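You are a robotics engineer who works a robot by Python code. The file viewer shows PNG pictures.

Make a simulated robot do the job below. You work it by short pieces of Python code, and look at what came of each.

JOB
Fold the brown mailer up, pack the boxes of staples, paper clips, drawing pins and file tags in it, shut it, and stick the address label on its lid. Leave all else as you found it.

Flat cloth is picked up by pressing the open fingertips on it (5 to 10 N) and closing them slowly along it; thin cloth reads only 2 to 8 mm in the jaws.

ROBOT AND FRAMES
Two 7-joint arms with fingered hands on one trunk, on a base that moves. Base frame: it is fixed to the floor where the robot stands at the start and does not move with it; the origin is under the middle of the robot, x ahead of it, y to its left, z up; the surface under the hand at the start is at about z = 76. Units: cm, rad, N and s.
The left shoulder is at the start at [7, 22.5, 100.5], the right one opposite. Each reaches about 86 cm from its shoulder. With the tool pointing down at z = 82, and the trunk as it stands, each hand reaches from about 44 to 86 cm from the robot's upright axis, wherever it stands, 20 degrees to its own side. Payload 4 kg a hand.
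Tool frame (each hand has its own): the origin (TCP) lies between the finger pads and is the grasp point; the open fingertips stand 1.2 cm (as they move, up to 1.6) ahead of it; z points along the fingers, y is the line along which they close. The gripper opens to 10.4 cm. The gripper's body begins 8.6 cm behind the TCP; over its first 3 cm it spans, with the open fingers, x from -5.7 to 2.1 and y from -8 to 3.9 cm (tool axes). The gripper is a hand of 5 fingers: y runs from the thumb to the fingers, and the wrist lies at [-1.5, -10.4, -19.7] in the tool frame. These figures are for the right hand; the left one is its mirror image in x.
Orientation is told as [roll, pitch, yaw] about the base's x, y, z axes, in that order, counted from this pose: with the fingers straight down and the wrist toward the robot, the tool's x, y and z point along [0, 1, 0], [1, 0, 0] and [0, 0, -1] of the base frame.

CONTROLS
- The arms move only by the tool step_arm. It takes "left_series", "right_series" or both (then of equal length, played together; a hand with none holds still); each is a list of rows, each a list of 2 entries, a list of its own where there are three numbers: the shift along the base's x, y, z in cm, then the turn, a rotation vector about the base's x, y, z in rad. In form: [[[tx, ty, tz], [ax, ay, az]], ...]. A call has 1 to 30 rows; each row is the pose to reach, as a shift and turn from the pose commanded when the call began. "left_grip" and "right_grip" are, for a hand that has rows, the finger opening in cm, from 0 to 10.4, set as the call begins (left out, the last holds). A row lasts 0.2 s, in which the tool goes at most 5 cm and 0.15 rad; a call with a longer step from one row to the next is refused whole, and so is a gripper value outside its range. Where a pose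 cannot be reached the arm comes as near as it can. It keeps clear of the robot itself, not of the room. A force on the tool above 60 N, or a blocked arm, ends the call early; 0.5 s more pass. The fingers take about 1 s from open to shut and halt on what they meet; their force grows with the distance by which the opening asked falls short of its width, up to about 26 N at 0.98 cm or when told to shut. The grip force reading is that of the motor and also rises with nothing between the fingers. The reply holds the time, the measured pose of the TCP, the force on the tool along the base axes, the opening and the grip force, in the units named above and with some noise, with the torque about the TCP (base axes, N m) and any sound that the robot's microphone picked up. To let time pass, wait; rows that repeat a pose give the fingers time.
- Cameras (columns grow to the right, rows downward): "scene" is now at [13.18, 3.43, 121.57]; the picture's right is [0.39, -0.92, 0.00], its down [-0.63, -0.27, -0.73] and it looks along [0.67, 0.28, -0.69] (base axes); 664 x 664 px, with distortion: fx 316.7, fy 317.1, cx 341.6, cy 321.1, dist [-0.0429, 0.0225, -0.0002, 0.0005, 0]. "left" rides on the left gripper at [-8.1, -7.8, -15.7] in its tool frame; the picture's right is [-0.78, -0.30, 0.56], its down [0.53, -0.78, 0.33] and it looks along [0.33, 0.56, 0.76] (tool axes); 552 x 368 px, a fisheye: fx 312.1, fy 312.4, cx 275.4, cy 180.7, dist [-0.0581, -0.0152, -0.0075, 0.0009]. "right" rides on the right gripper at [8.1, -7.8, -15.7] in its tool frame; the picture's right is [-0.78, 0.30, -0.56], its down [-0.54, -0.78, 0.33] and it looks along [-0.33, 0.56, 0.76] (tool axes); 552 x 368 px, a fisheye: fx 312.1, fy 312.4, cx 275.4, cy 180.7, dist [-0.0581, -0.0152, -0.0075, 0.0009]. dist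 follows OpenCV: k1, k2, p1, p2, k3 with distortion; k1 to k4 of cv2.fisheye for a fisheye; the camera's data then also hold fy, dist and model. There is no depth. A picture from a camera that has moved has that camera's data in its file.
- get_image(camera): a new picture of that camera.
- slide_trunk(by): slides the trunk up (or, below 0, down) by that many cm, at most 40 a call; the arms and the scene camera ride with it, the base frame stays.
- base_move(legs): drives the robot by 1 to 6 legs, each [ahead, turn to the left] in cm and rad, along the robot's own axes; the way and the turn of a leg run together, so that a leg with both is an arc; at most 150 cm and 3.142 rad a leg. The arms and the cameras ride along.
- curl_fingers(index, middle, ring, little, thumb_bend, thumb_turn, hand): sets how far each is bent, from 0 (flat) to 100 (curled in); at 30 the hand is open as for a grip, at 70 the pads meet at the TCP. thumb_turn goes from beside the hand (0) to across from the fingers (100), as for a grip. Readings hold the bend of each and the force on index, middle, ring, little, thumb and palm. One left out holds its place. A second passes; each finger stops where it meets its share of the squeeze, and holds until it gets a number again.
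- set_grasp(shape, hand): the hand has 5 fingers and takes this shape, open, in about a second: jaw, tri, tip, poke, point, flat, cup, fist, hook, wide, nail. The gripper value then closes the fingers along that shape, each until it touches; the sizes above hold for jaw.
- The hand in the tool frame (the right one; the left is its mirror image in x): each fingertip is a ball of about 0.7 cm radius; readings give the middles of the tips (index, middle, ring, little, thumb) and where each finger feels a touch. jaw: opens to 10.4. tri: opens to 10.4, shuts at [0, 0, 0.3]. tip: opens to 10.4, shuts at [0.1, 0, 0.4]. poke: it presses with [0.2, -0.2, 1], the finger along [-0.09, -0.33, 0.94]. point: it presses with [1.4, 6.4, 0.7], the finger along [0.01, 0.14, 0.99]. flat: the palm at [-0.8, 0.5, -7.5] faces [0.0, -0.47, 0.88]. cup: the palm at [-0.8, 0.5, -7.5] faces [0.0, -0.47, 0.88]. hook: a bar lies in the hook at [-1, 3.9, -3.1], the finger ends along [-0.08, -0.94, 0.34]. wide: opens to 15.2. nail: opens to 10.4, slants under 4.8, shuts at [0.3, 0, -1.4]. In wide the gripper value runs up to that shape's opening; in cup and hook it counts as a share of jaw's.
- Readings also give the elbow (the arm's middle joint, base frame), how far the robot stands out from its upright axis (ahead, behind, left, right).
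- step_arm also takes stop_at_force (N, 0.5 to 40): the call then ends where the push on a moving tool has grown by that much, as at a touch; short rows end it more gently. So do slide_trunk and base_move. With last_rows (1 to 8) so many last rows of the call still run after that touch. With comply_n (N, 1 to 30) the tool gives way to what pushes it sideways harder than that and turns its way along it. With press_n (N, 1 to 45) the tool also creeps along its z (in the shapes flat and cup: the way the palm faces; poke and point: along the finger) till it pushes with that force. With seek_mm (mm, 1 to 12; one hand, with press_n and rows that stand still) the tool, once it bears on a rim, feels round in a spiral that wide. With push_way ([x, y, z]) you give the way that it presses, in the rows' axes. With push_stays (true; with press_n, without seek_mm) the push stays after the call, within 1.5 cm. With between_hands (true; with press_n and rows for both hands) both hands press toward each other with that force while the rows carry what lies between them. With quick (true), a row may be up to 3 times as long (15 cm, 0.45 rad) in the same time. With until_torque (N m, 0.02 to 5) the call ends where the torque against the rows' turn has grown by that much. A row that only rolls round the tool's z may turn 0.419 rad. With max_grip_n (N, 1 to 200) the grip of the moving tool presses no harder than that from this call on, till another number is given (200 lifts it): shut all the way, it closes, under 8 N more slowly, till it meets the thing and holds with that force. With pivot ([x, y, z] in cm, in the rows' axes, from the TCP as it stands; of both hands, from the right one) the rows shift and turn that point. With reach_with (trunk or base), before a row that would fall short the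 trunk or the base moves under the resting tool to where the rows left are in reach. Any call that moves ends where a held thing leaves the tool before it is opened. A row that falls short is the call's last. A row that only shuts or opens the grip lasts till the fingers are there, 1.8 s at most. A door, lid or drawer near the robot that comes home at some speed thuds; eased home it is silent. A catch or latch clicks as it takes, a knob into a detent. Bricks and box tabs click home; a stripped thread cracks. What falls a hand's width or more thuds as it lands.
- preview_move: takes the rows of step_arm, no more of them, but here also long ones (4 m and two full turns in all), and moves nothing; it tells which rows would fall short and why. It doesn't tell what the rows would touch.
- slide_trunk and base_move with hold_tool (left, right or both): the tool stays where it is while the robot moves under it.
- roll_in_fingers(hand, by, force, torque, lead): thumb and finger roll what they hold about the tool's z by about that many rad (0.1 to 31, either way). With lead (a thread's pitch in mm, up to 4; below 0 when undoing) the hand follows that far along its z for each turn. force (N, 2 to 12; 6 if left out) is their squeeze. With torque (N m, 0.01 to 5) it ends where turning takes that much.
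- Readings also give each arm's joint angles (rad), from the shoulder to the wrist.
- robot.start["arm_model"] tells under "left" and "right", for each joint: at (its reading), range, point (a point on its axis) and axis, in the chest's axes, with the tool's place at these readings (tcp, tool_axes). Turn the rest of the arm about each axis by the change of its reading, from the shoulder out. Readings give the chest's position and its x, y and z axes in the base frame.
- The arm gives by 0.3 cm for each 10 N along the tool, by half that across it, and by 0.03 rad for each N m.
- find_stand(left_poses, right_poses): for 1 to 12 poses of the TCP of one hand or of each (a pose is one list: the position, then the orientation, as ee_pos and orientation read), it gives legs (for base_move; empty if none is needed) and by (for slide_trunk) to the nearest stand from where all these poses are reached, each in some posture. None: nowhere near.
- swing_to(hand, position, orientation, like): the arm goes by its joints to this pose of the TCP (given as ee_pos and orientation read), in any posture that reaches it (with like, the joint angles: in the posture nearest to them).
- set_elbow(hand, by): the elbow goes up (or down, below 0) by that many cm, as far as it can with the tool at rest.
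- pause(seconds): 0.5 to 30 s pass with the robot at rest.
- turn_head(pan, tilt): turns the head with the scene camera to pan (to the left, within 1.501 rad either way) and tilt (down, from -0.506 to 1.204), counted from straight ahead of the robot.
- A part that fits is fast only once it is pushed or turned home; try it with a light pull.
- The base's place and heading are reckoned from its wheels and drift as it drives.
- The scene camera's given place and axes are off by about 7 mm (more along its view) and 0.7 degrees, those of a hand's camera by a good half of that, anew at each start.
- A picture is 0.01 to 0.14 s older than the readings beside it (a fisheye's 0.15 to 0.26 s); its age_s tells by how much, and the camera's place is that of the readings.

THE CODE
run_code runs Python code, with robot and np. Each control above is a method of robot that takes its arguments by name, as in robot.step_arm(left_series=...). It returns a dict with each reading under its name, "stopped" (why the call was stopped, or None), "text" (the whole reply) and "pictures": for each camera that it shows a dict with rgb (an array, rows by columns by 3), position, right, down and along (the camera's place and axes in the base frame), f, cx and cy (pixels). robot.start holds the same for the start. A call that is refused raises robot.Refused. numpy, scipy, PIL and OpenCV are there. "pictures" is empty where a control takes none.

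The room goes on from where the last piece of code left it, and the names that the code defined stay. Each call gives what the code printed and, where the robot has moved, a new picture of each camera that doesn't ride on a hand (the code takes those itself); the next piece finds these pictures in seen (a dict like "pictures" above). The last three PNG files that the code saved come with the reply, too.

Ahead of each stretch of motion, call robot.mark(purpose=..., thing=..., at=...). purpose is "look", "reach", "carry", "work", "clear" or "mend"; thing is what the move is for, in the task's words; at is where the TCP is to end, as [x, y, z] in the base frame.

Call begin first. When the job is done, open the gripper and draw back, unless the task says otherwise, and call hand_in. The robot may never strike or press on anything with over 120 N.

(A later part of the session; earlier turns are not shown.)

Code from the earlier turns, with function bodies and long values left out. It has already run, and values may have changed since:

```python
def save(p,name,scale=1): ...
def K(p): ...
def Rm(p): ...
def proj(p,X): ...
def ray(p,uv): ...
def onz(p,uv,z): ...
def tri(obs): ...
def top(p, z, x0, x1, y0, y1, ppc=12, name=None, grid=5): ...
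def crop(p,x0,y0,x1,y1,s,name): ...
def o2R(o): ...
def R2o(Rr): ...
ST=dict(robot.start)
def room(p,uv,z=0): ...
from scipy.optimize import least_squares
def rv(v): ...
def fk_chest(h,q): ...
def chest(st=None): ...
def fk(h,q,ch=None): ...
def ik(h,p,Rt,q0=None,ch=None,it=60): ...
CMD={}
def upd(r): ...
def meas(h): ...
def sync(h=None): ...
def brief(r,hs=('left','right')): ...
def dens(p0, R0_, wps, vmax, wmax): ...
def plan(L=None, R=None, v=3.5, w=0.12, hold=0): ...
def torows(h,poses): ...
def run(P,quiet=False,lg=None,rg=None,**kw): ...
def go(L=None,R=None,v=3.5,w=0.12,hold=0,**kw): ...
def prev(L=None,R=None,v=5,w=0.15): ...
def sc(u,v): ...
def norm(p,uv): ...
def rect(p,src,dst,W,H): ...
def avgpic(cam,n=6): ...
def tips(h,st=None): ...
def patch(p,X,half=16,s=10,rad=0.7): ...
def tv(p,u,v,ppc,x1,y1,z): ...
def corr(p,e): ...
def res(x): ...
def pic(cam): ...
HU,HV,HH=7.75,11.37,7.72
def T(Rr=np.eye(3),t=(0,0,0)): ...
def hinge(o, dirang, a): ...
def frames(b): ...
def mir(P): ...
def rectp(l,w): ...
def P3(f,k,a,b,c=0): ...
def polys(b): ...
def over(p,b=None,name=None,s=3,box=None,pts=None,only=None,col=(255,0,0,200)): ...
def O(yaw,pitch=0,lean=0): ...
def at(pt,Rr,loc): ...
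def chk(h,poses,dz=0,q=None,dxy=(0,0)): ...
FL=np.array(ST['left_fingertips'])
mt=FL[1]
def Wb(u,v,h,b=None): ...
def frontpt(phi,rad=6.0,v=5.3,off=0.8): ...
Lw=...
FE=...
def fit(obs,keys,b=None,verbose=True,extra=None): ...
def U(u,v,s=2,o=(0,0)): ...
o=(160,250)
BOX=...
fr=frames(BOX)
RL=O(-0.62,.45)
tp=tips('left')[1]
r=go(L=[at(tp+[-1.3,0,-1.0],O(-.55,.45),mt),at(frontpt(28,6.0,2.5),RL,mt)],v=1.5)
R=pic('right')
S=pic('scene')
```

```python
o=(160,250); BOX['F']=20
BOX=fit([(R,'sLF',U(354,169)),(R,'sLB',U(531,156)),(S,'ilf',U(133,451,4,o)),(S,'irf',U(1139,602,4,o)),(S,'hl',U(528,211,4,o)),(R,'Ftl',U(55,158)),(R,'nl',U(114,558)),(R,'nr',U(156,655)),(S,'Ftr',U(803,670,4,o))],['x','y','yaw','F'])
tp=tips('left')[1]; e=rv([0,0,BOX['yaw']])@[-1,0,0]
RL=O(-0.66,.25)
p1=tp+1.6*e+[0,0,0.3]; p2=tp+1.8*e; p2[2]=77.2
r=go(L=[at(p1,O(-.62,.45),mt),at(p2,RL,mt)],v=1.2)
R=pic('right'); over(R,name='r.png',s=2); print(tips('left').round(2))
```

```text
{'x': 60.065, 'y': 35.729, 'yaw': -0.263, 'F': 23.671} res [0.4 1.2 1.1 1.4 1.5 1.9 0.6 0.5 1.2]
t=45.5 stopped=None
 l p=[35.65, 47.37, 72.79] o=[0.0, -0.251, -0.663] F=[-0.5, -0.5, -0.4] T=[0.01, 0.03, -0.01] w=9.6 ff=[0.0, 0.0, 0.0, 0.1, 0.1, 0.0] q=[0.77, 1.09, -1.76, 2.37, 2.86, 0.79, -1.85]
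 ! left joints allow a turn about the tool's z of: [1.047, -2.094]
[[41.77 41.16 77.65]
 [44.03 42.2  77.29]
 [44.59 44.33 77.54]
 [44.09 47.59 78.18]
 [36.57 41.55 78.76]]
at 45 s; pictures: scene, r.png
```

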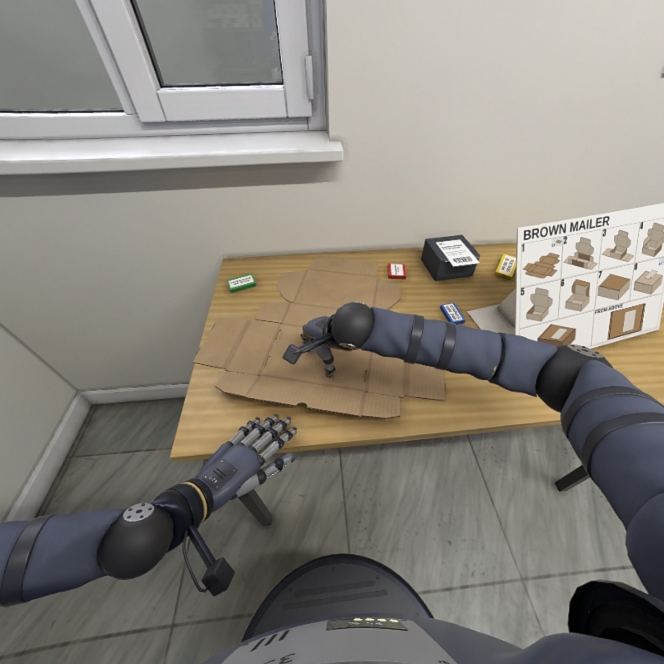

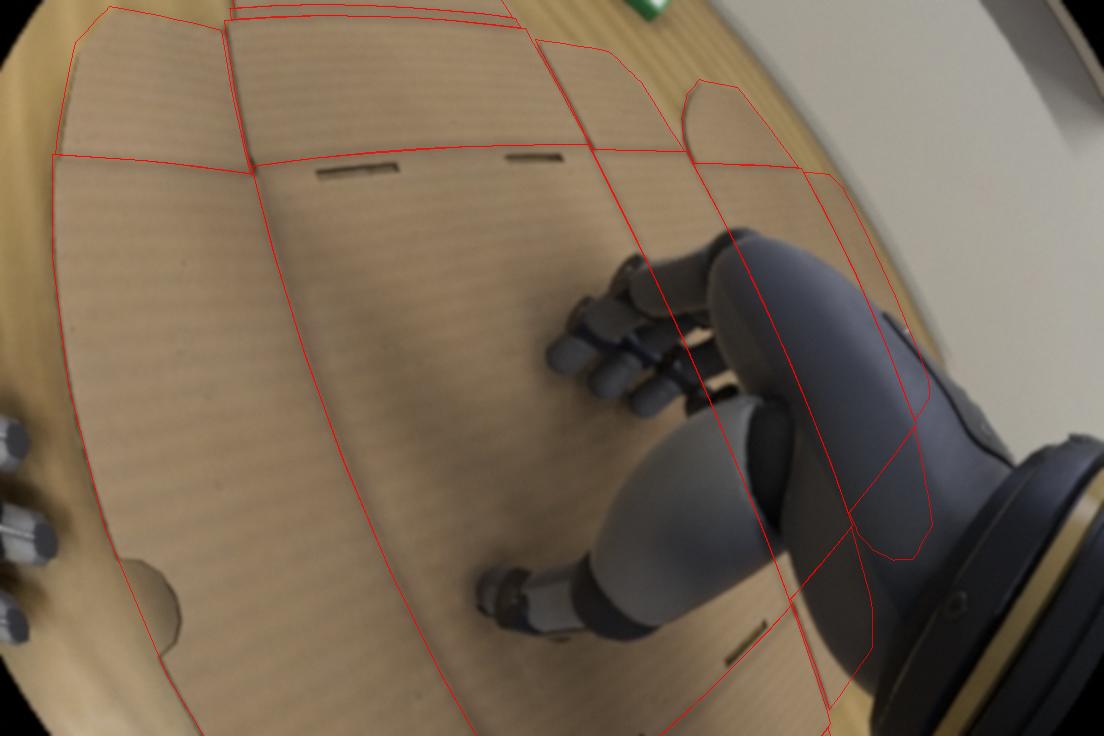

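```python
hp=Wb(2.0,0,0); RH=O(1.57+BOX['yaw'])
robot.mark(purpose='mend',thing='hold the blank more firmly for the front wall',at=list(hp+[0,0,1.2]))
p0,Rr=CMD['right']
go(R=[(p0+[0,0,1.0],Rr)],v=1.0,quiet=True)
go(R=[(hp+[0,0,2.3],RH),(hp+[0,0,1.3],RH)],rg=10.4,quiet=True)
r=run({'right':[(hp+[0,0,0.8],RH)]*4},press_n=22,push_stays=True)
RL=O(-0.68,.45)
def fw(a,rd=5.6): return at(frontpt(a,rd,2.0,0.9),O(-0.68,min(.45,.25+(a-20)*0.008)),mt)
Lw=[at(Wb(-HU-5.7,2.6,0.95),O(-0.66,.25),mt)]+[fw(a) for a in(30,42,55,68,80,92)]
t=prev(L=Lw+[fw(a) for a in(105,118,130)])
if 'short' not in t:
    robot.mark(purpose='work',thing='fold the front wall up',at=list(fw(130)[0]))
    r=go(L=Lw,v=1.5,hold=2); brief(r,['right'])
    R=pic('right');S=pic('scene'); BOX['F']=92
    over(R,name='r.png',s=2);over(S,name='s.png',s=4,box=(160,250,480,500))
```

```text
t=50.3 stopped=None
 r p=[62.14, 35.23, 77.21] o=[-0.014, -0.03, 1.309] F=[-2.5, -4.8, 21.7] T=[0.91, -0.35, 0.07] w=9.48 ff=[0.1, 18.9, 0.0, 0.2, 3.0, 0.0] q=[1.12, 0.39, -1.31, 1.24, 1.52, -0.92, -0.62]
 ! right joints allow a turn about the tool's z of: [2.793, -0.873]
every row is in reach
left fingertips at the last pose, as now bent (base frame): [[53.4, 37.9, 81.4], [55.8, 38.9, 81.3], [56.4, 41.2, 81.4], [55.8, 44.5, 81.5], [48.2, 38.5, 81.7]]
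t=53.3 stopped=None
 l p=[44.69, 44.49, 75.95] o=[0.007, -0.451, -0.683] F=[-3.7, 1.2, 0.7] T=[-0.05, -0.23, -0.09] w=9.6 ff=[0.0, 3.9, 0.0, 0.0, 0.0, 0.1] q=[1.13, 0.95, -1.99, 2.2, 2.67, 0.7, -1.48]
 ! left joints allow a turn about the tool's z of: [4.887, -2.094]
t=53.3 stopped=None
 r p=[62.09, 35.18, 77.26] o=[-0.014, -0.027, 1.311] F=[-2.4, -6.1, 20.6] T=[0.69, -0.32, 0.1] w=9.3 ff=[0.0, 16.8, 0.0, 0.0, 4.3, 0.0] q=[1.12, 0.39, -1.31, 1.24, 1.52, -0.93, -0.62]
 ! left joints allow a turn about the tool's z of: [4.887, -2.094]
at 54 s; pictures: scene, r.png, s.png
```

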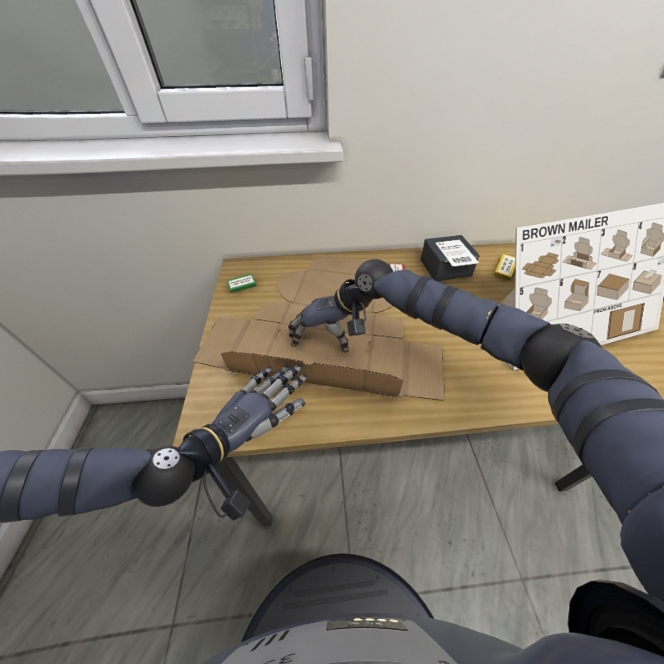

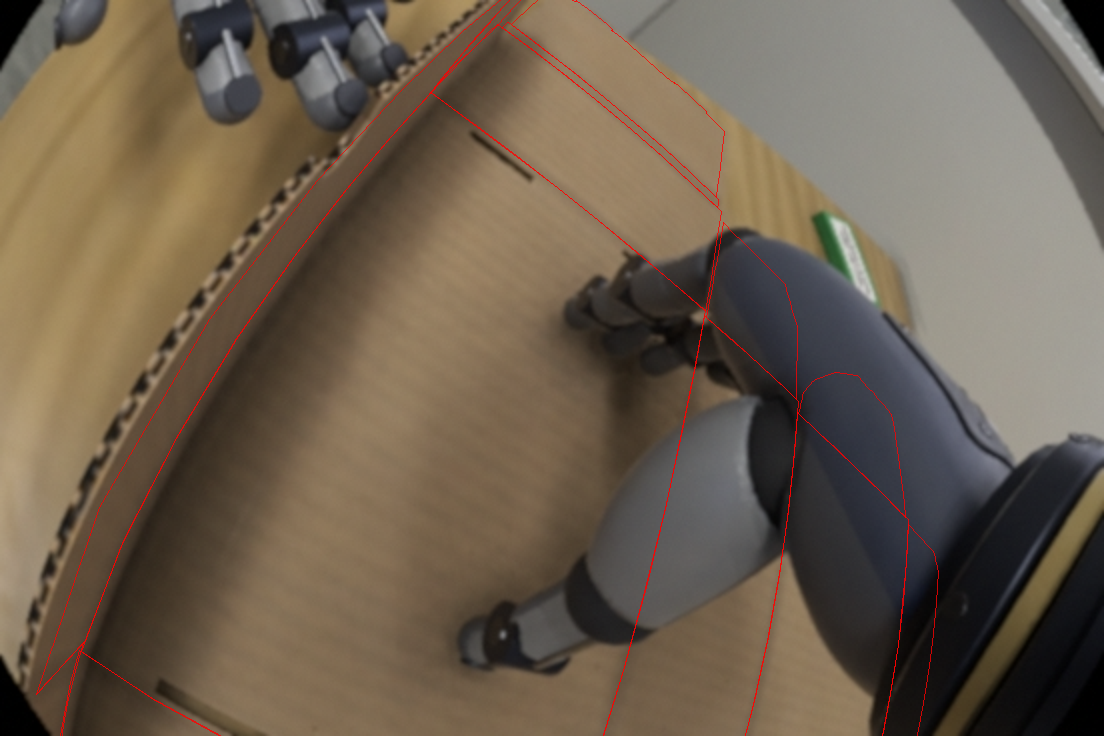

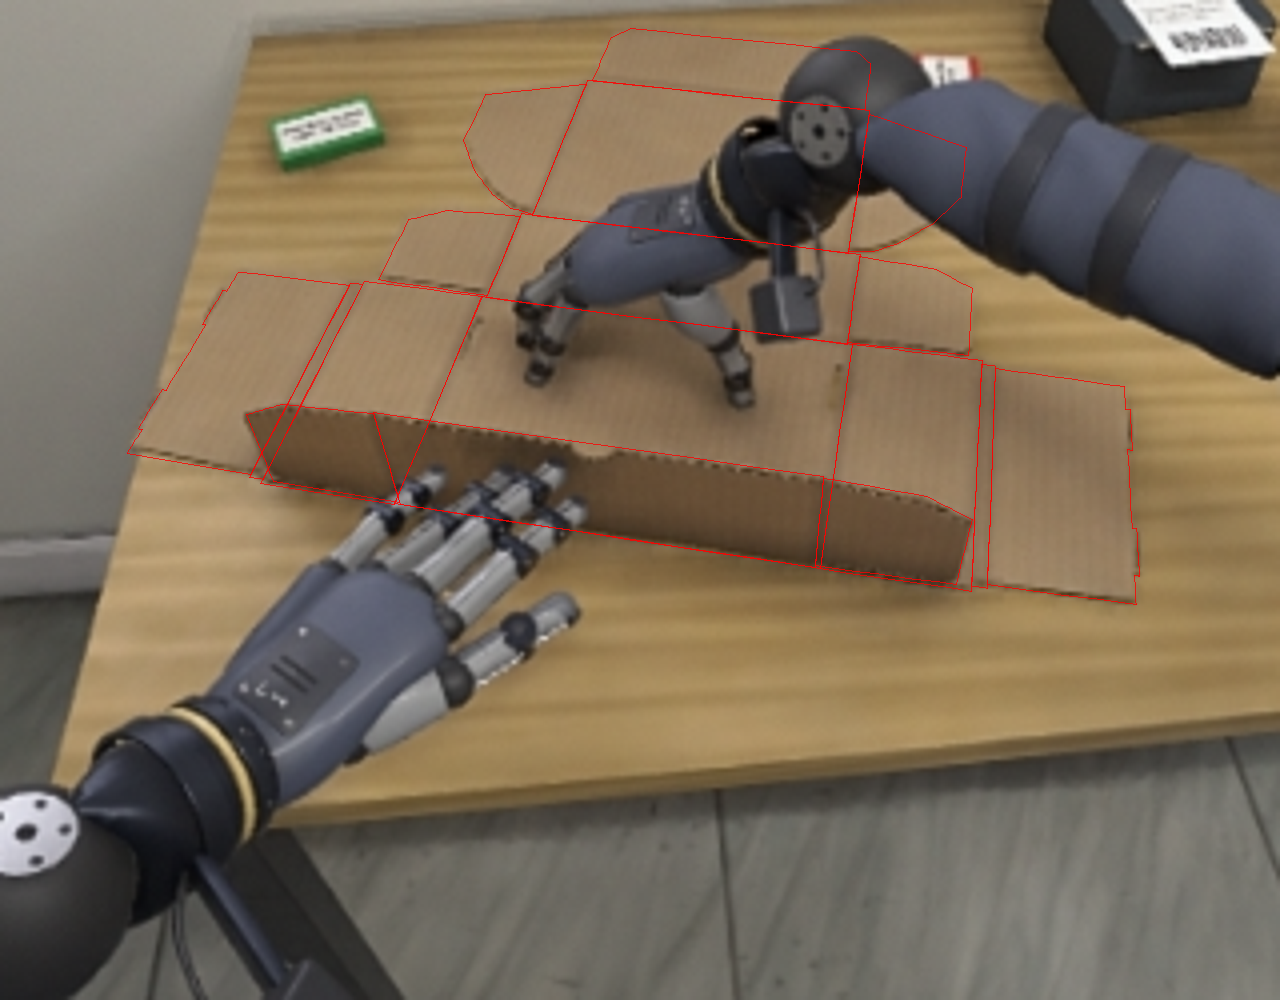

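```python
def fw(a,rd=5.6,off=0.8): return at(frontpt(a,rd,2.0,off),O(-0.68,.45),mt)
r=go(L=[fw(a) for a in(104,116,128)],v=1.5,hold=2)
Ra=pic('right')
r=go(L=[fw(a) for a in(112,96,80,70)],v=2)
R=pic('right');S=pic('scene')
b=dict(BOX,F=128); over(Ra,b,name='l.png',s=2)
BOX['F']=90
over(R,name='r.png',s=2);over(S,name='s.png',s=4,box=(160,250,480,500))
```

```text
t=57.1 stopped=None
 l p=[47.99, 43.5, 75.25] o=[0.01, -0.457, -0.685] F=[-3.9, 0.7, 0.0] T=[-0.04, -0.22, -0.03] w=9.6 ff=[0.0, 1.2, 2.0, 0.1, 0.0, 0.0] q=[1.15, 0.88, -1.96, 2.09, 2.7, 0.65, -1.46]
 ! left joints allow a turn about the tool's z of: [4.887, -0.524]
t=59.4 stopped=None
 l p=[43.07, 45.01, 74.98] o=[0.006, -0.453, -0.682] F=[-0.7, -0.1, -1.0] T=[-0.03, -0.02, -0.06] w=9.6 ff=[0.1, 1.1, 0.0, 0.0, 0.1, 0.0] q=[1.08, 0.98, -2.0, 2.22, 2.6, 0.71, -1.46]
 ! left joints allow a turn about the tool's z of: [4.887, -2.269]
at 60 s; pictures: scene, l.png, r.png, s.png
```

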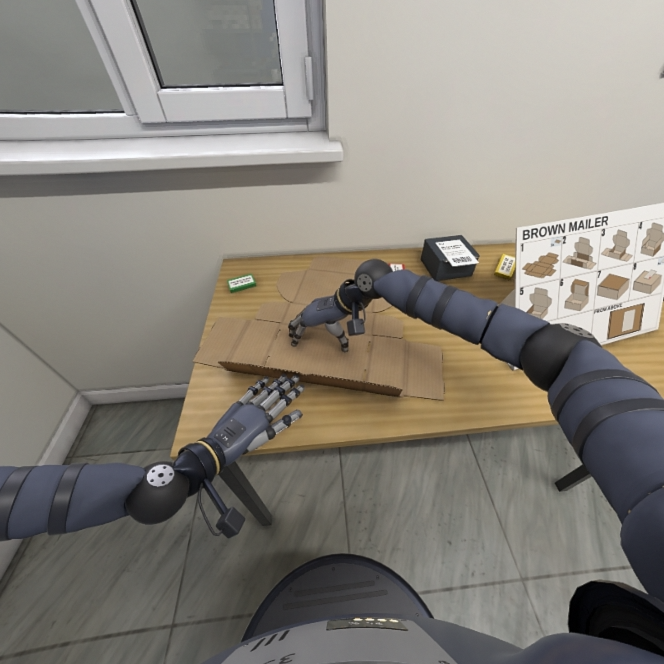

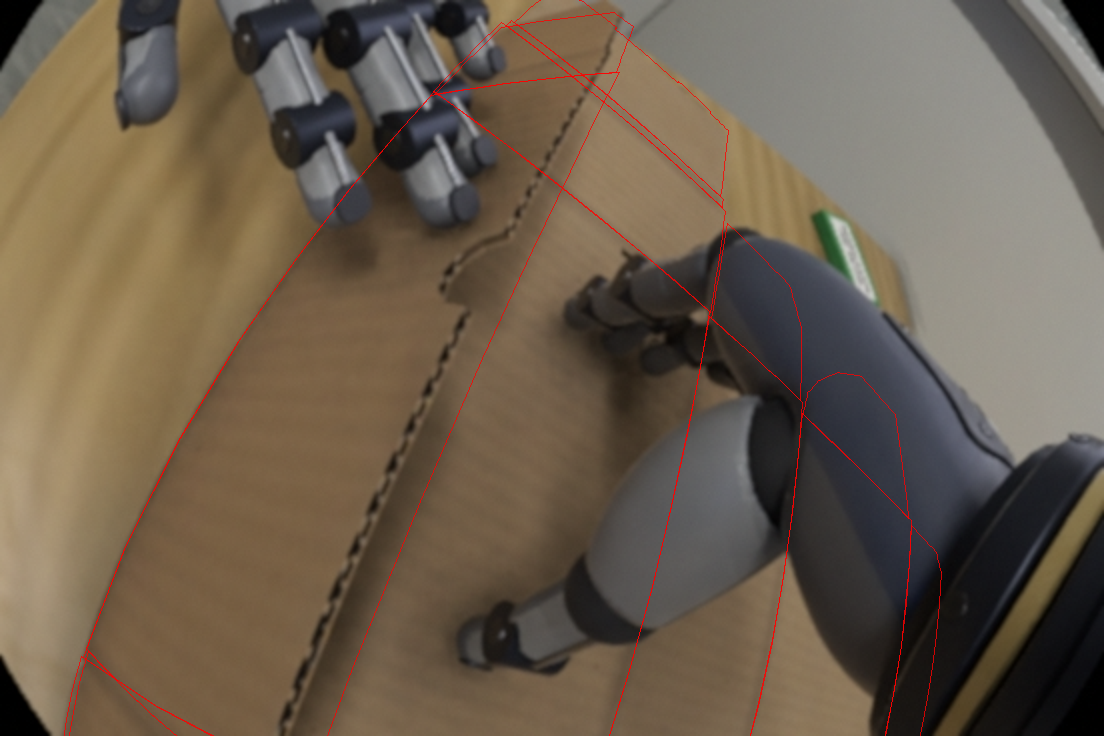

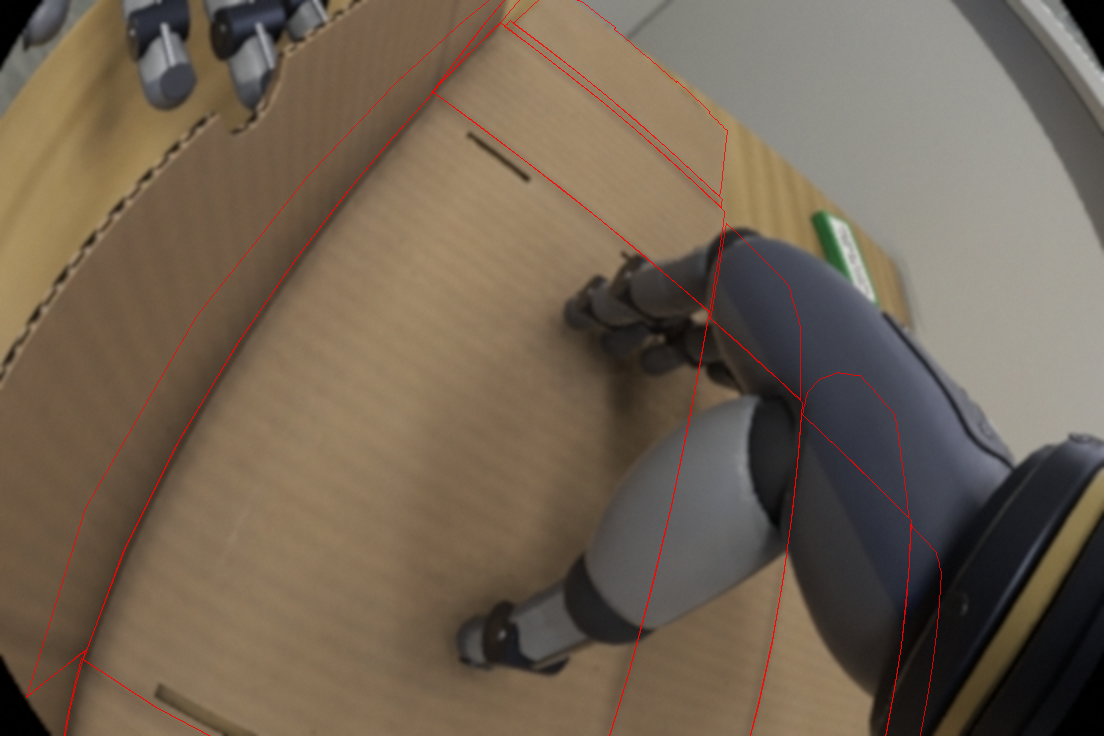

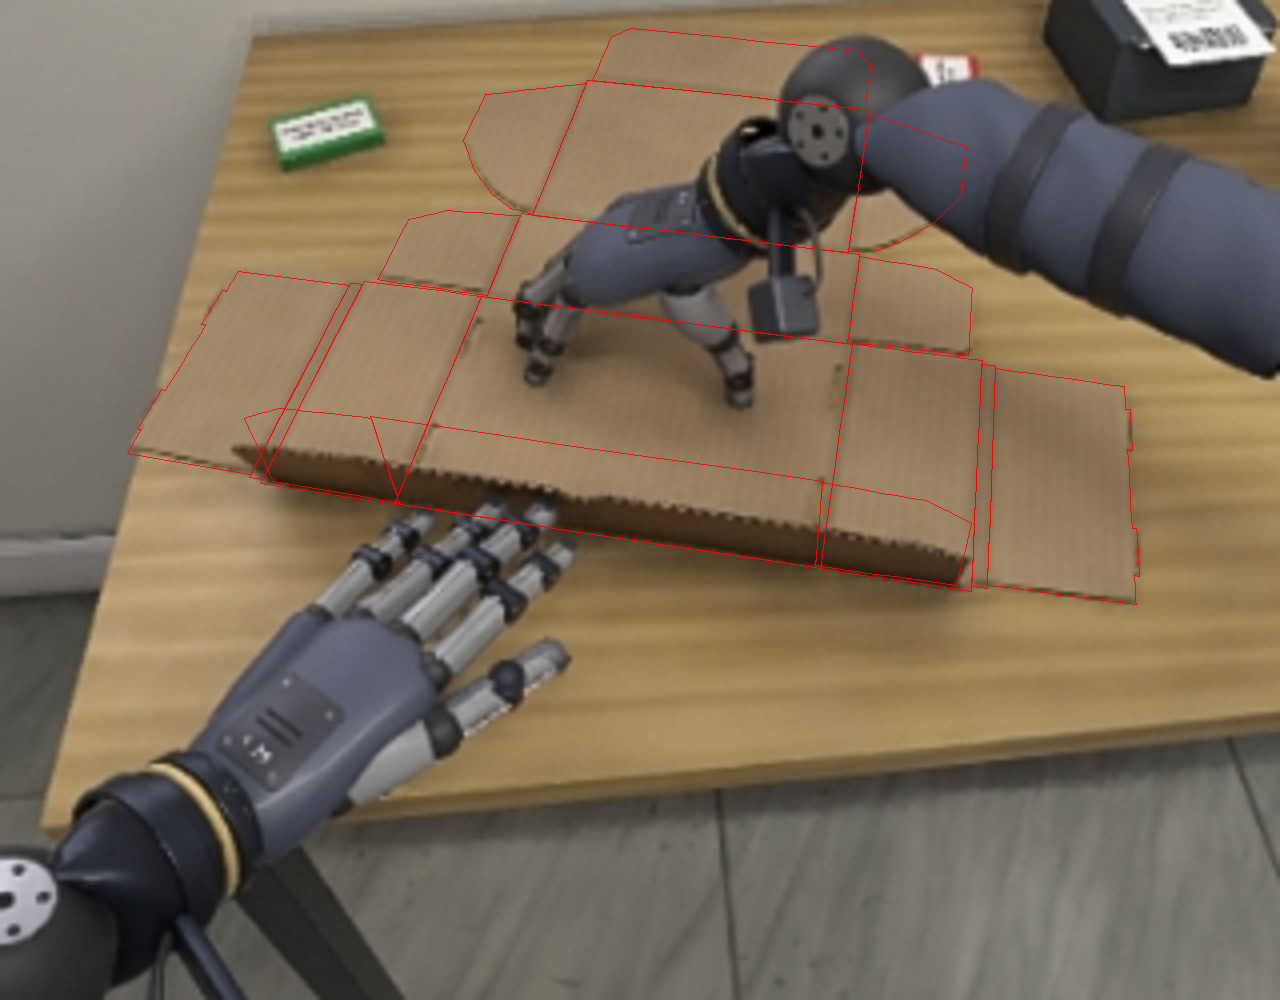

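```python
b=fit([(Ra,'nl',U(512,238)),(Ra,'nr',U(465,313))],['F'],dict(BOX,F=120))
b=fit([(R,'nl',U(284,50)),(R,'nr',U(218,114))],['F'],dict(BOX,F=70))
def fw(a,rd=5.6,off=0.8): return at(frontpt(a,rd,2.0,off),O(-0.68,.45-np.clip((a-100)/70,0,1)*0.4),mt)
t=prev(L=[fw(a) for a in(90,110,130,150,172)])
if 'short' not in t:
    r=go(L=[fw(a) for a in(88,106,124,140,155)],v=2,hold=2)
    print(tips('left').round(2)); Ra=pic('right'); over(Ra,dict(BOX,F=150),name='l.png',s=2)
```

```text
{'F': 121.722} res [0.2 5.8]
{'F': 71.003} res [0.6 6.2]
left hand would fall short: row 4, 5 (row 4: joint 3, 5 at its end (1 is at the shoulder); short by 0.8 cm and 0.087 rad; another posture of the arm reaches the last pose; with reach_with the robot looks for a place from which the rows are in reach)
left fingertips at the last pose, as now bent (base frame): [[56.0, 37.1, 78.6], [58.1, 38.4, 77.7], [58.7, 40.7, 78.0], [58.5, 43.6, 79.5], [51.1, 37.5, 80.6]]
at 62 s; pictures: scene
```

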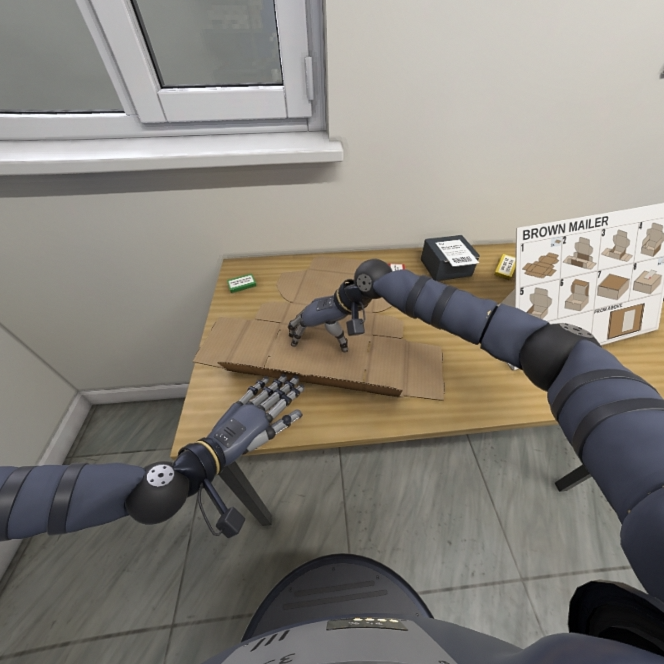

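```python
def fw(a,rd=5.6,off=0.8): return at(frontpt(a,rd,2.0,off),O(-0.68,.45-np.clip((a-120)/50,0,1)*0.1),mt)
t=prev(L=[fw(a) for a in(90,110,130,150,172)])
if 'short' not in t:
    r=go(L=[fw(a) for a in(88,106,124,140,155)],v=2,hold=2)
    print(tips('left').round(2)); Ra=pic('right'); over(Ra,dict(BOX,F=150),name='l.png',s=2)
```

```text
every row is in reach
left fingertips at the last pose, as now bent (base frame): [[55.9, 37.2, 78.2], [58.3, 38.2, 78.7], [58.8, 40.7, 77.7], [58.3, 43.8, 78.6], [50.7, 37.8, 79.0]]
t=65.9 stopped=None
 l p=[49.56, 43.34, 74.42] o=[0.011, -0.416, -0.687] F=[-9.6, 4.8, 3.6] T=[-0.38, -0.81, 0.05] w=9.6 ff=[0.1, 4.4, 4.7, 0.0, 0.0, 0.1] q=[1.19, 0.83, -1.98, 2.03, 2.79, 0.62, -1.48]
 ! left joints allow a turn about the tool's z of: [4.712, -0.175]
[[54.8  37.54 80.62]
 [57.14 38.44 80.41]
 [57.77 40.76 80.33]
 [57.21 43.96 80.86]
 [49.52 38.11 80.97]]
at 66 s; pictures: scene, l.png
```

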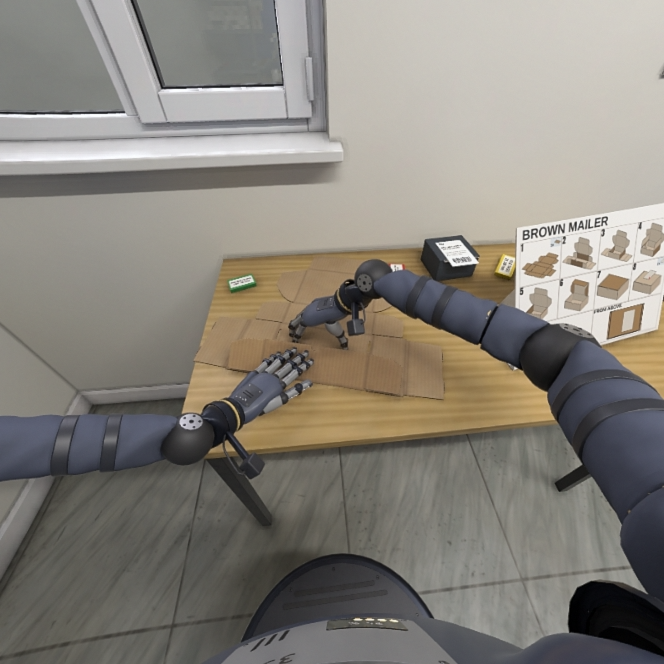

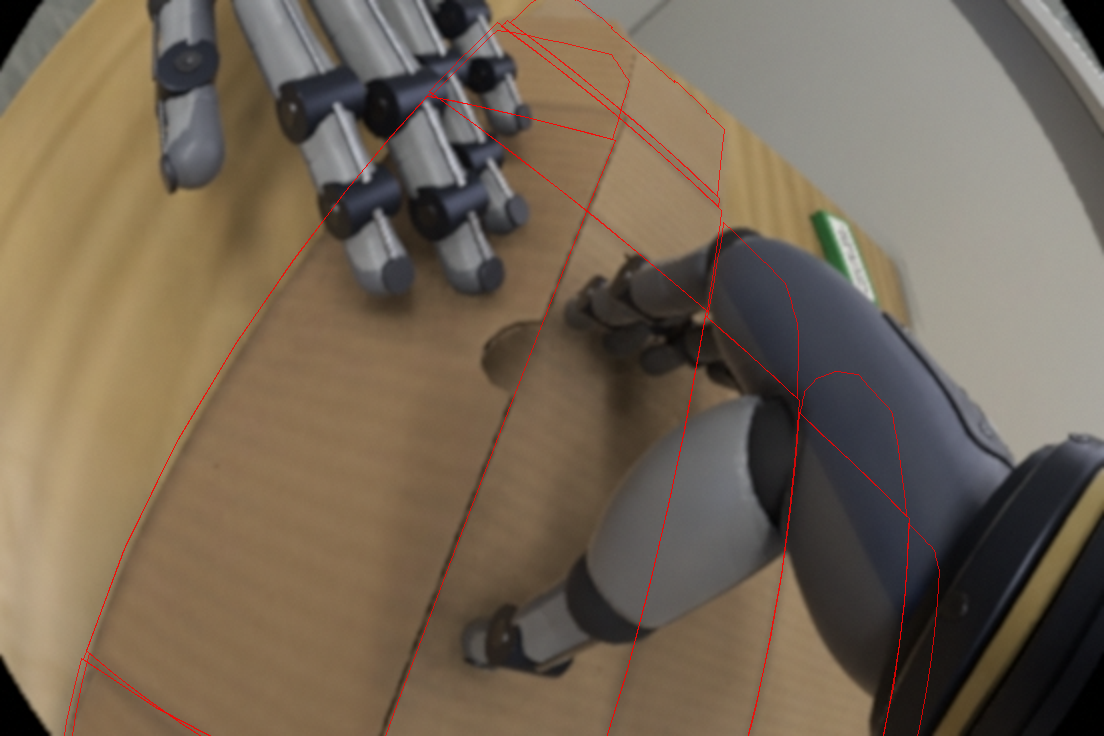

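```python
b=fit([(Ra,'nl',U(542,321)),(Ra,'nr',U(515,391)),(Ra,'Ftl',U(620,113))],['F','x'],dict(BOX,F=145))
r=go(L=[fw(a,5.6,1.0) for a in(135,112,90,70,55)],v=2.5,hold=2)
R=pic('right');S=pic('scene')
BOX['F']=75
over(R,name='r.png',s=2);over(S,name='s.png',s=4,box=(160,250,480,500))
```

```text
{'F': 140.123, 'x': 60.325} res [0.2 0.4 2.3]
t=69.8 stopped=None
 l p=[41.6, 45.31, 74.2] o=[0.004, -0.449, -0.678] F=[-0.7, 0.9, 0.2] T=[-0.01, 0.01, 0.01] w=9.6 ff=[0.1, 0.0, 0.0, 0.0, 0.0, 0.0] q=[1.04, 0.99, -2.0, 2.23, 2.54, 0.73, -1.44]
 ! left joints allow a turn about the tool's z of: [4.887, -2.269]
at 70 s; pictures: scene, r.png, s.png
```

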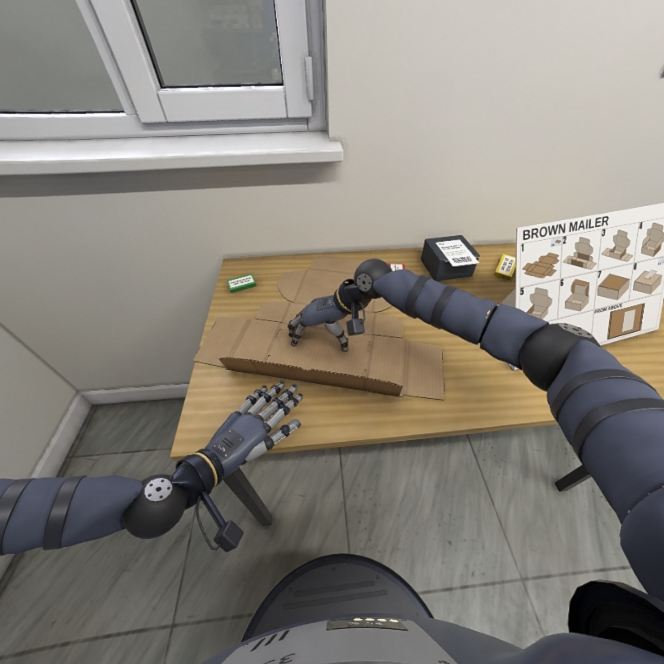

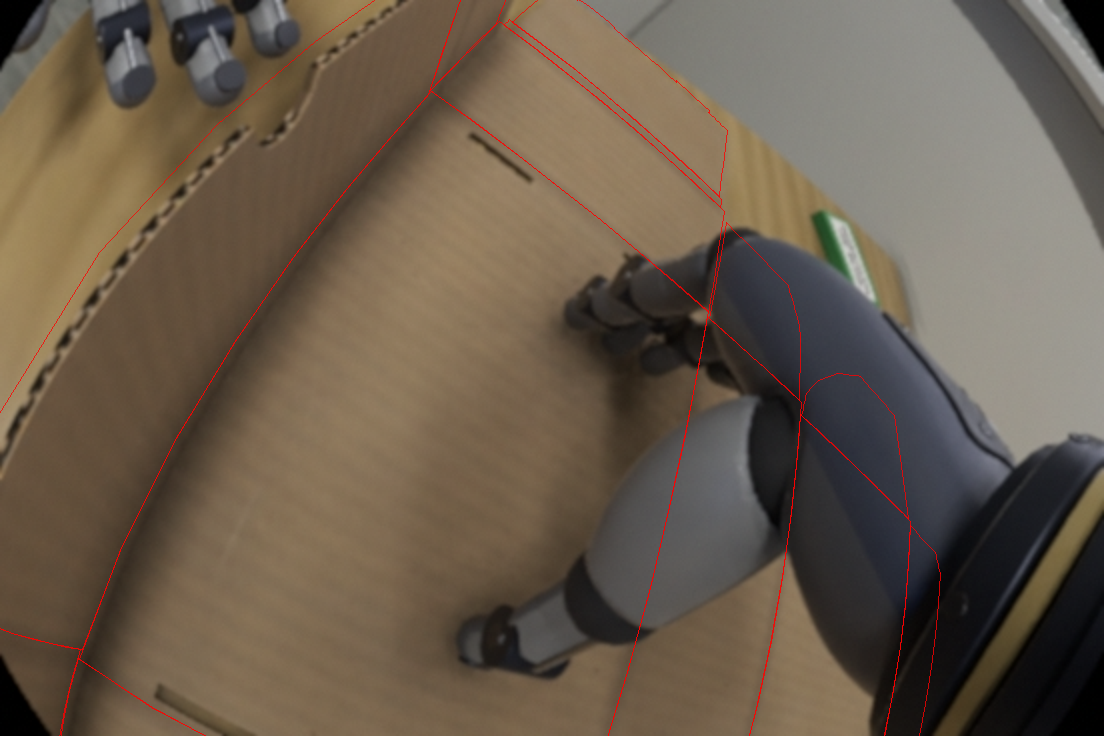

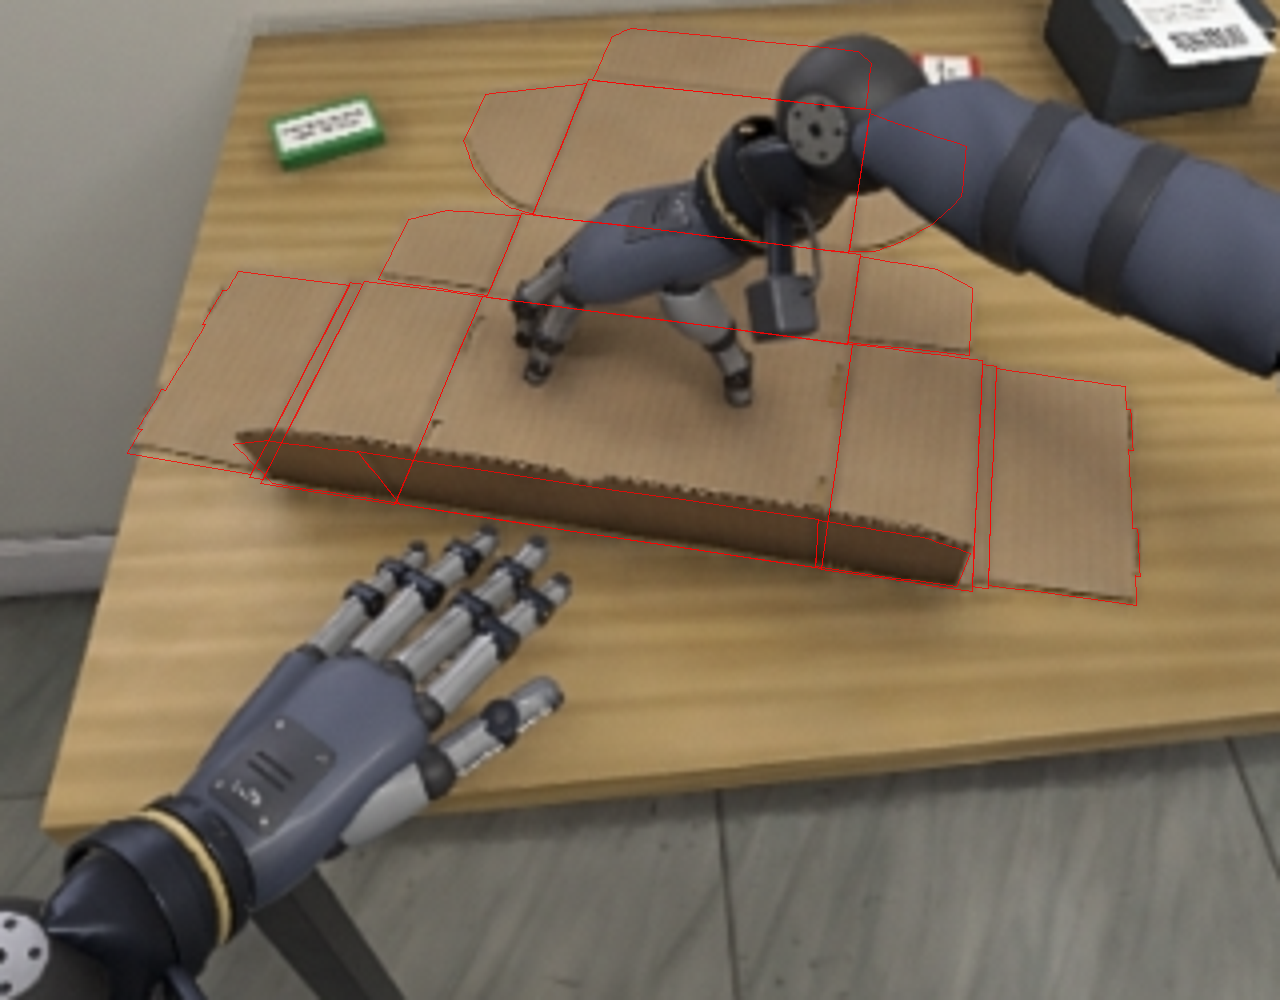

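```python
o=(160,250)
BOX=fit([(R,'sLF',U(501,157)),(S,'ilf',U(135,446,4,o)),(S,'irf',U(1136,600,4,o)),(S,'hl',U(533,210,4,o)),(S,'hr',U(852,251,4,o)),(R,'nl',U(316,66)),(R,'nr',U(249,128))],['x','y','yaw','F'])
th=FL[4]
hp=Wb(-4,3,0); RH=O(BOX['yaw']+0.15,-0.05)
p0,Rr=CMD['right']
Rw=[(p0+[0,0,4],Rr),(Wb(-3,1,12),O(0.6)),(Wb(-8,2.5,11.5),RH)]
Lw=[at([46,44,84],O(-0.68,.45),mt),at([52,58,87],O(-0.6,.45),mt),at([62,72,84],O(-0.55,.45),th)]
t=prev(Lw,Rw)
if 'short' not in t:
    robot.mark(purpose='reach',thing='floor panel of the brown mailer, to drag it',at=list(Wb(-9.5,3,1)))
    go(Lw,Rw)
    r=upd(robot.curl_fingers(hand='right',index=18,middle=14,ring=18,little=12,thumb_bend=32,thumb_turn=7)); print(r['right_fingertips'],r['right_bend']); print(tips('right').round(2))
    save(pic('left'),'l.png',2)
```

```text
{'x': 60.23, 'y': 35.479, 'yaw': -0.26, 'F': 77.355} res [0.3 1.5 1.3 0.8 0.1 1.1 1.1]
every row is in reach
left fingertips at the last pose, as now bent (base frame): [[67.1, 72.0, 83.9], [69.2, 73.3, 83.3], [69.6, 75.8, 83.8], [68.6, 78.8, 84.0], [61.8, 72.0, 84.1]]
right fingertips at the last pose, as now bent (base frame): [[58.7, 39.8, 85.5], [58.6, 38.1, 85.4], [58.4, 36.4, 85.6], [58.2, 34.9, 87.6], [47.2, 40.6, 86.7]]
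t=76.1 stopped=None
 l p=[61.59, 77.09, 77.37] o=[-0.003, -0.446, -0.552] F=[-0.1, 0.7, 0.8] T=[-0.03, 0.01, -0.04] w=9.6 ff=[0.0, 0.0, 0.1, 0.0, 0.1, 0.1] q=[1.49, 1.17, -2.2, 1.33, 0.52, 0.44, 0.95]
 r p=[52.9, 39.84, 86.3] o=[0.016, 0.087, -0.109] F=[0.0, -0.2, -0.1] T=[0.01, -0.01, 0.0] w=10.17 ff=[0.1, 0.0, 0.0, 0.0, 0.0, 0.1] q=[1.22, 0.22, -1.37, 1.79, 0.69, -1.74, 1.54]
 ! left joints allow a turn about the tool's z of: [4.887, -0.349]
 ! right joints allow a turn about the tool's z of: [1.745, -4.014]
[[0.76, 7.26, -0.43], [-1.02, 8.58, -0.46], [-3.0, 7.59, -0.75], [-4.85, 6.66, -2.61], [5.65, -5.7, -1.13]] [19.0, 14.0, 18.0, 15.0, 33.0, 62.0]
[[60.2  39.81 86.14]
 [61.32 37.9  86.03]
 [60.15 36.03 86.37]
 [59.19 34.25 88.28]
 [47.94 46.02 88.01]]
at 77 s; pictures: scene, l.png
```

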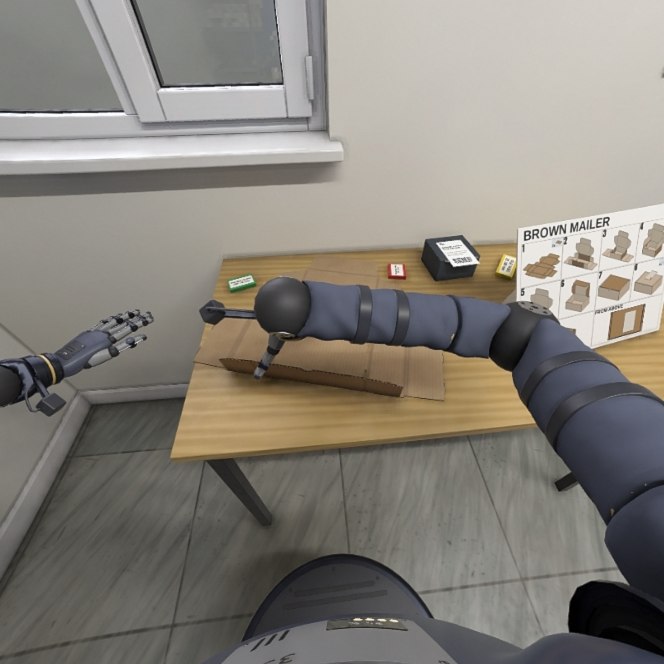

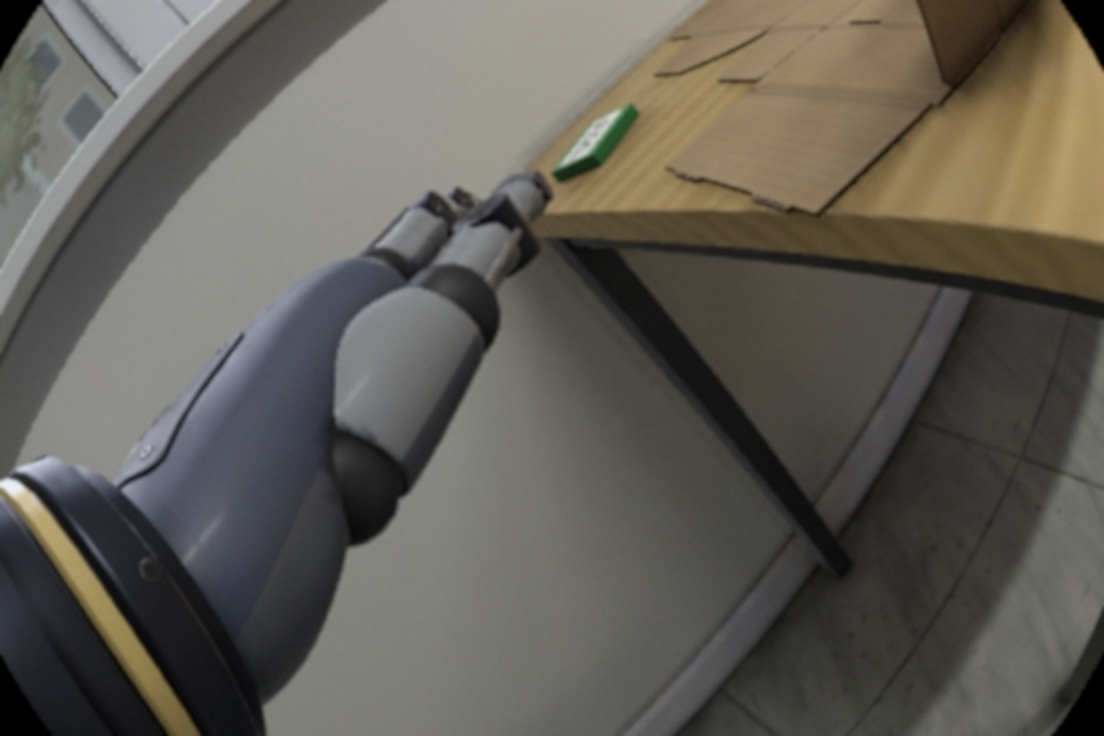

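```python
r=robot.get_image(camera='right'); print(r.keys()); print(r['text'])
```

```text
dict_keys(['stopped', 'text', 'taken', 'pictures'])
taken
at 77 s; pictures: none, as the robot has not moved
```

```python
r=upd(robot.pause(seconds=0.5)); brief(r); print(r['right_fingertips'],r['right_bend'],r['chest position'],r['right_elbow']); print(CMD['right'][0],R2o(CMD['right'][1]))
save(pic('right'),'r.png',2)
```

```text
t=78.0 stopped=None
 l p=[61.49, 77.1, 77.35] o=[-0.001, -0.445, -0.552] F=[0.4, 0.5, 0.1] T=[-0.01, 0.01, 0.0] w=9.6 ff=[0.0, 0.0, 0.1, 0.1, 0.0, 0.1] q=[1.49, 1.18, -2.2, 1.34, 0.53, 0.43, 0.94]
 r p=[52.88, 39.83, 86.32] o=[0.014, 0.086, -0.106] F=[-0.1, 0.5, -0.6] T=[0.01, 0.02, 0.03] w=12.81 ff=[0.0, 0.0, 0.0, 0.0, 0.0, 0.2] q=[1.23, 0.22, -1.38, 1.79, 0.7, -1.74, 1.53]
[[0.76, 7.26, -0.43], [-1.02, 8.58, -0.46], [-3.0, 7.59, -0.75], [-4.83, 6.8, -2.69], [7.56, -5.2, -2.32]] [19.0, 14.0, 18.0, 13.0, 33.0, 47.0] [2.5, 35.56, 112.63] [40.83, 8.54, 101.55]
[52.9  39.84 86.3 ] [ 0.016  0.087 -0.109]
at 78 s; pictures: scene, r.png
```

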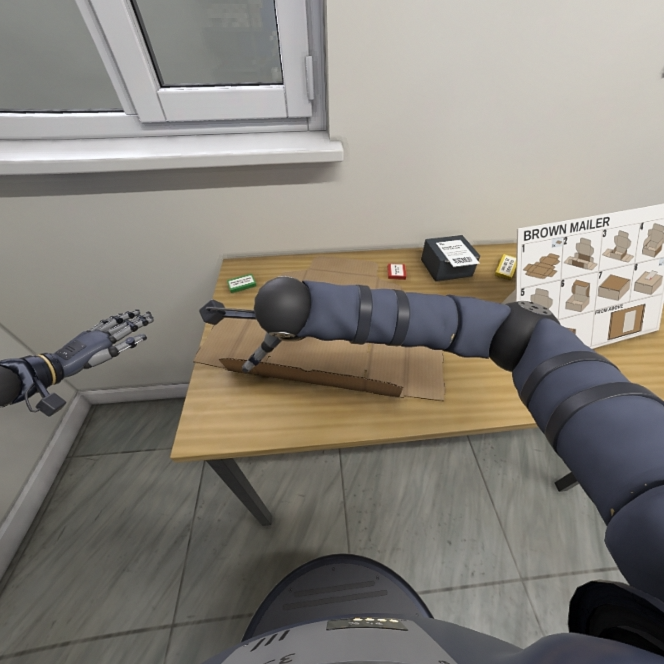

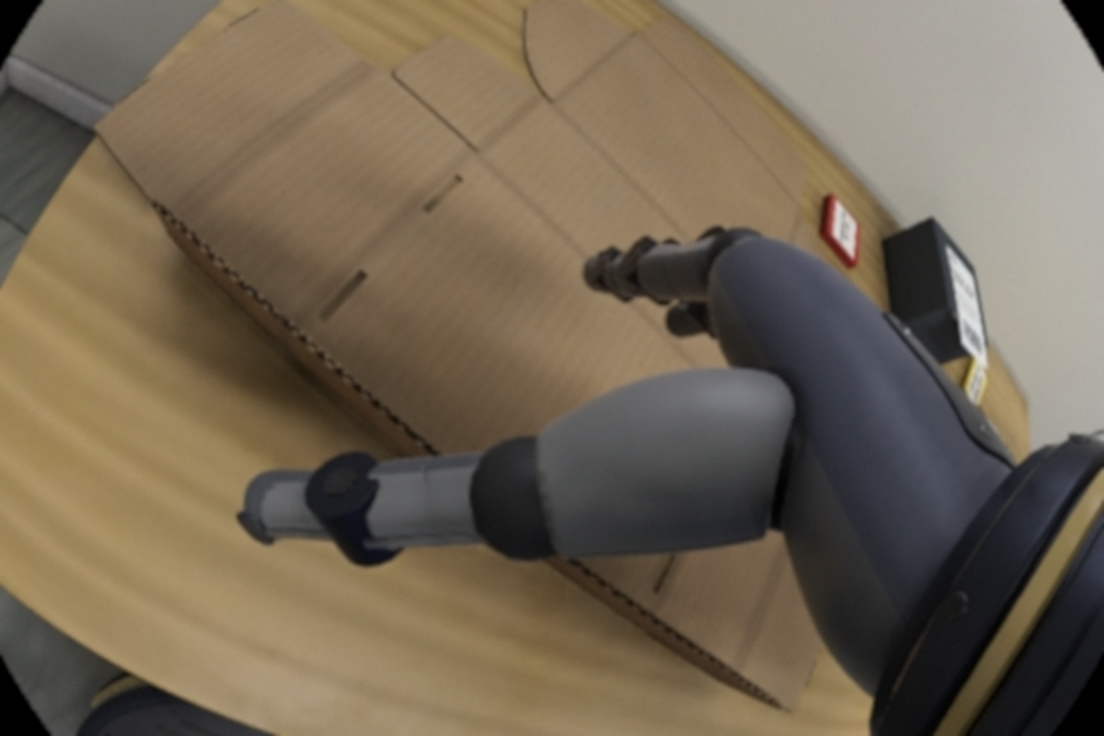

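```python
sync()
rm=np.array(ST['right_fingertips'][1]); RH=O(BOX['yaw']+0.15,-0.03,0.085)
r=go(R=[at(Wb(0.3,3,6),RH,rm),at(Wb(0,3,1.2),RH,rm)],v=1.2)
print(r['right_fingertips'],r['right_bend'])
sync('right'); pc,Rc=CMD['right']
r=run({'right':[(pc+[0,0,-0.4],Rc)]*4},press_n=12,push_stays=True)
print(r['right_fingertips'],r['right_bend'],tips('right').round(2))
over(pic('right'),name='r.png',s=2)
```

```text
t=80.2 stopped=None
 r p=[52.63, 40.57, 77.34] o=[0.082, 0.03, -0.11] F=[0.3, -0.3, 0.5] T=[-0.02, 0.0, -0.01] w=14.21 ff=[0.1, 0.0, 0.0, 0.0, 0.0, 0.2] q=[1.07, 0.24, -1.5, 1.76, 0.47, -1.56, 1.63]
 ! right joints allow a turn about the tool's z of: [1.745, -4.014]
[[0.76, 7.26, -0.43], [-1.02, 8.58, -0.46], [-3.0, 7.59, -0.75], [-4.85, 6.93, -2.85], [10.67, -3.16, -7.0]] [19.0, 14.0, 18.0, 11.0, 33.0, 8.0]
t=81.5 stopped=None
 r p=[52.61, 40.53, 76.48] o=[0.083, -0.005, -0.114] F=[-1.5, -2.4, 11.4] T=[-0.3, -0.98, -0.14] w=14.32 ff=[0.0, 10.5, 1.0, 0.1, 0.0, 0.0] q=[1.05, 0.24, -1.52, 1.74, 0.41, -1.55, 1.65]
 ! right joints allow a turn about the tool's z of: [1.745, -1.222]
[[0.96, 7.78, -0.5], [-1.14, 8.58, -0.31], [-2.93, 7.54, -0.59], [-4.85, 6.93, -2.85], [10.67, -3.16, -7.0]] [16.0, 14.0, 19.0, 11.0, 33.0, 8.0] [[60.44 40.55 77.1 ]
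 [61.   38.4  76.74]
 [59.76 36.72 76.86]
 [58.91 34.71 78.95]
 [50.58 50.88 84.32]]
at 82 s; pictures: scene, r.png
```

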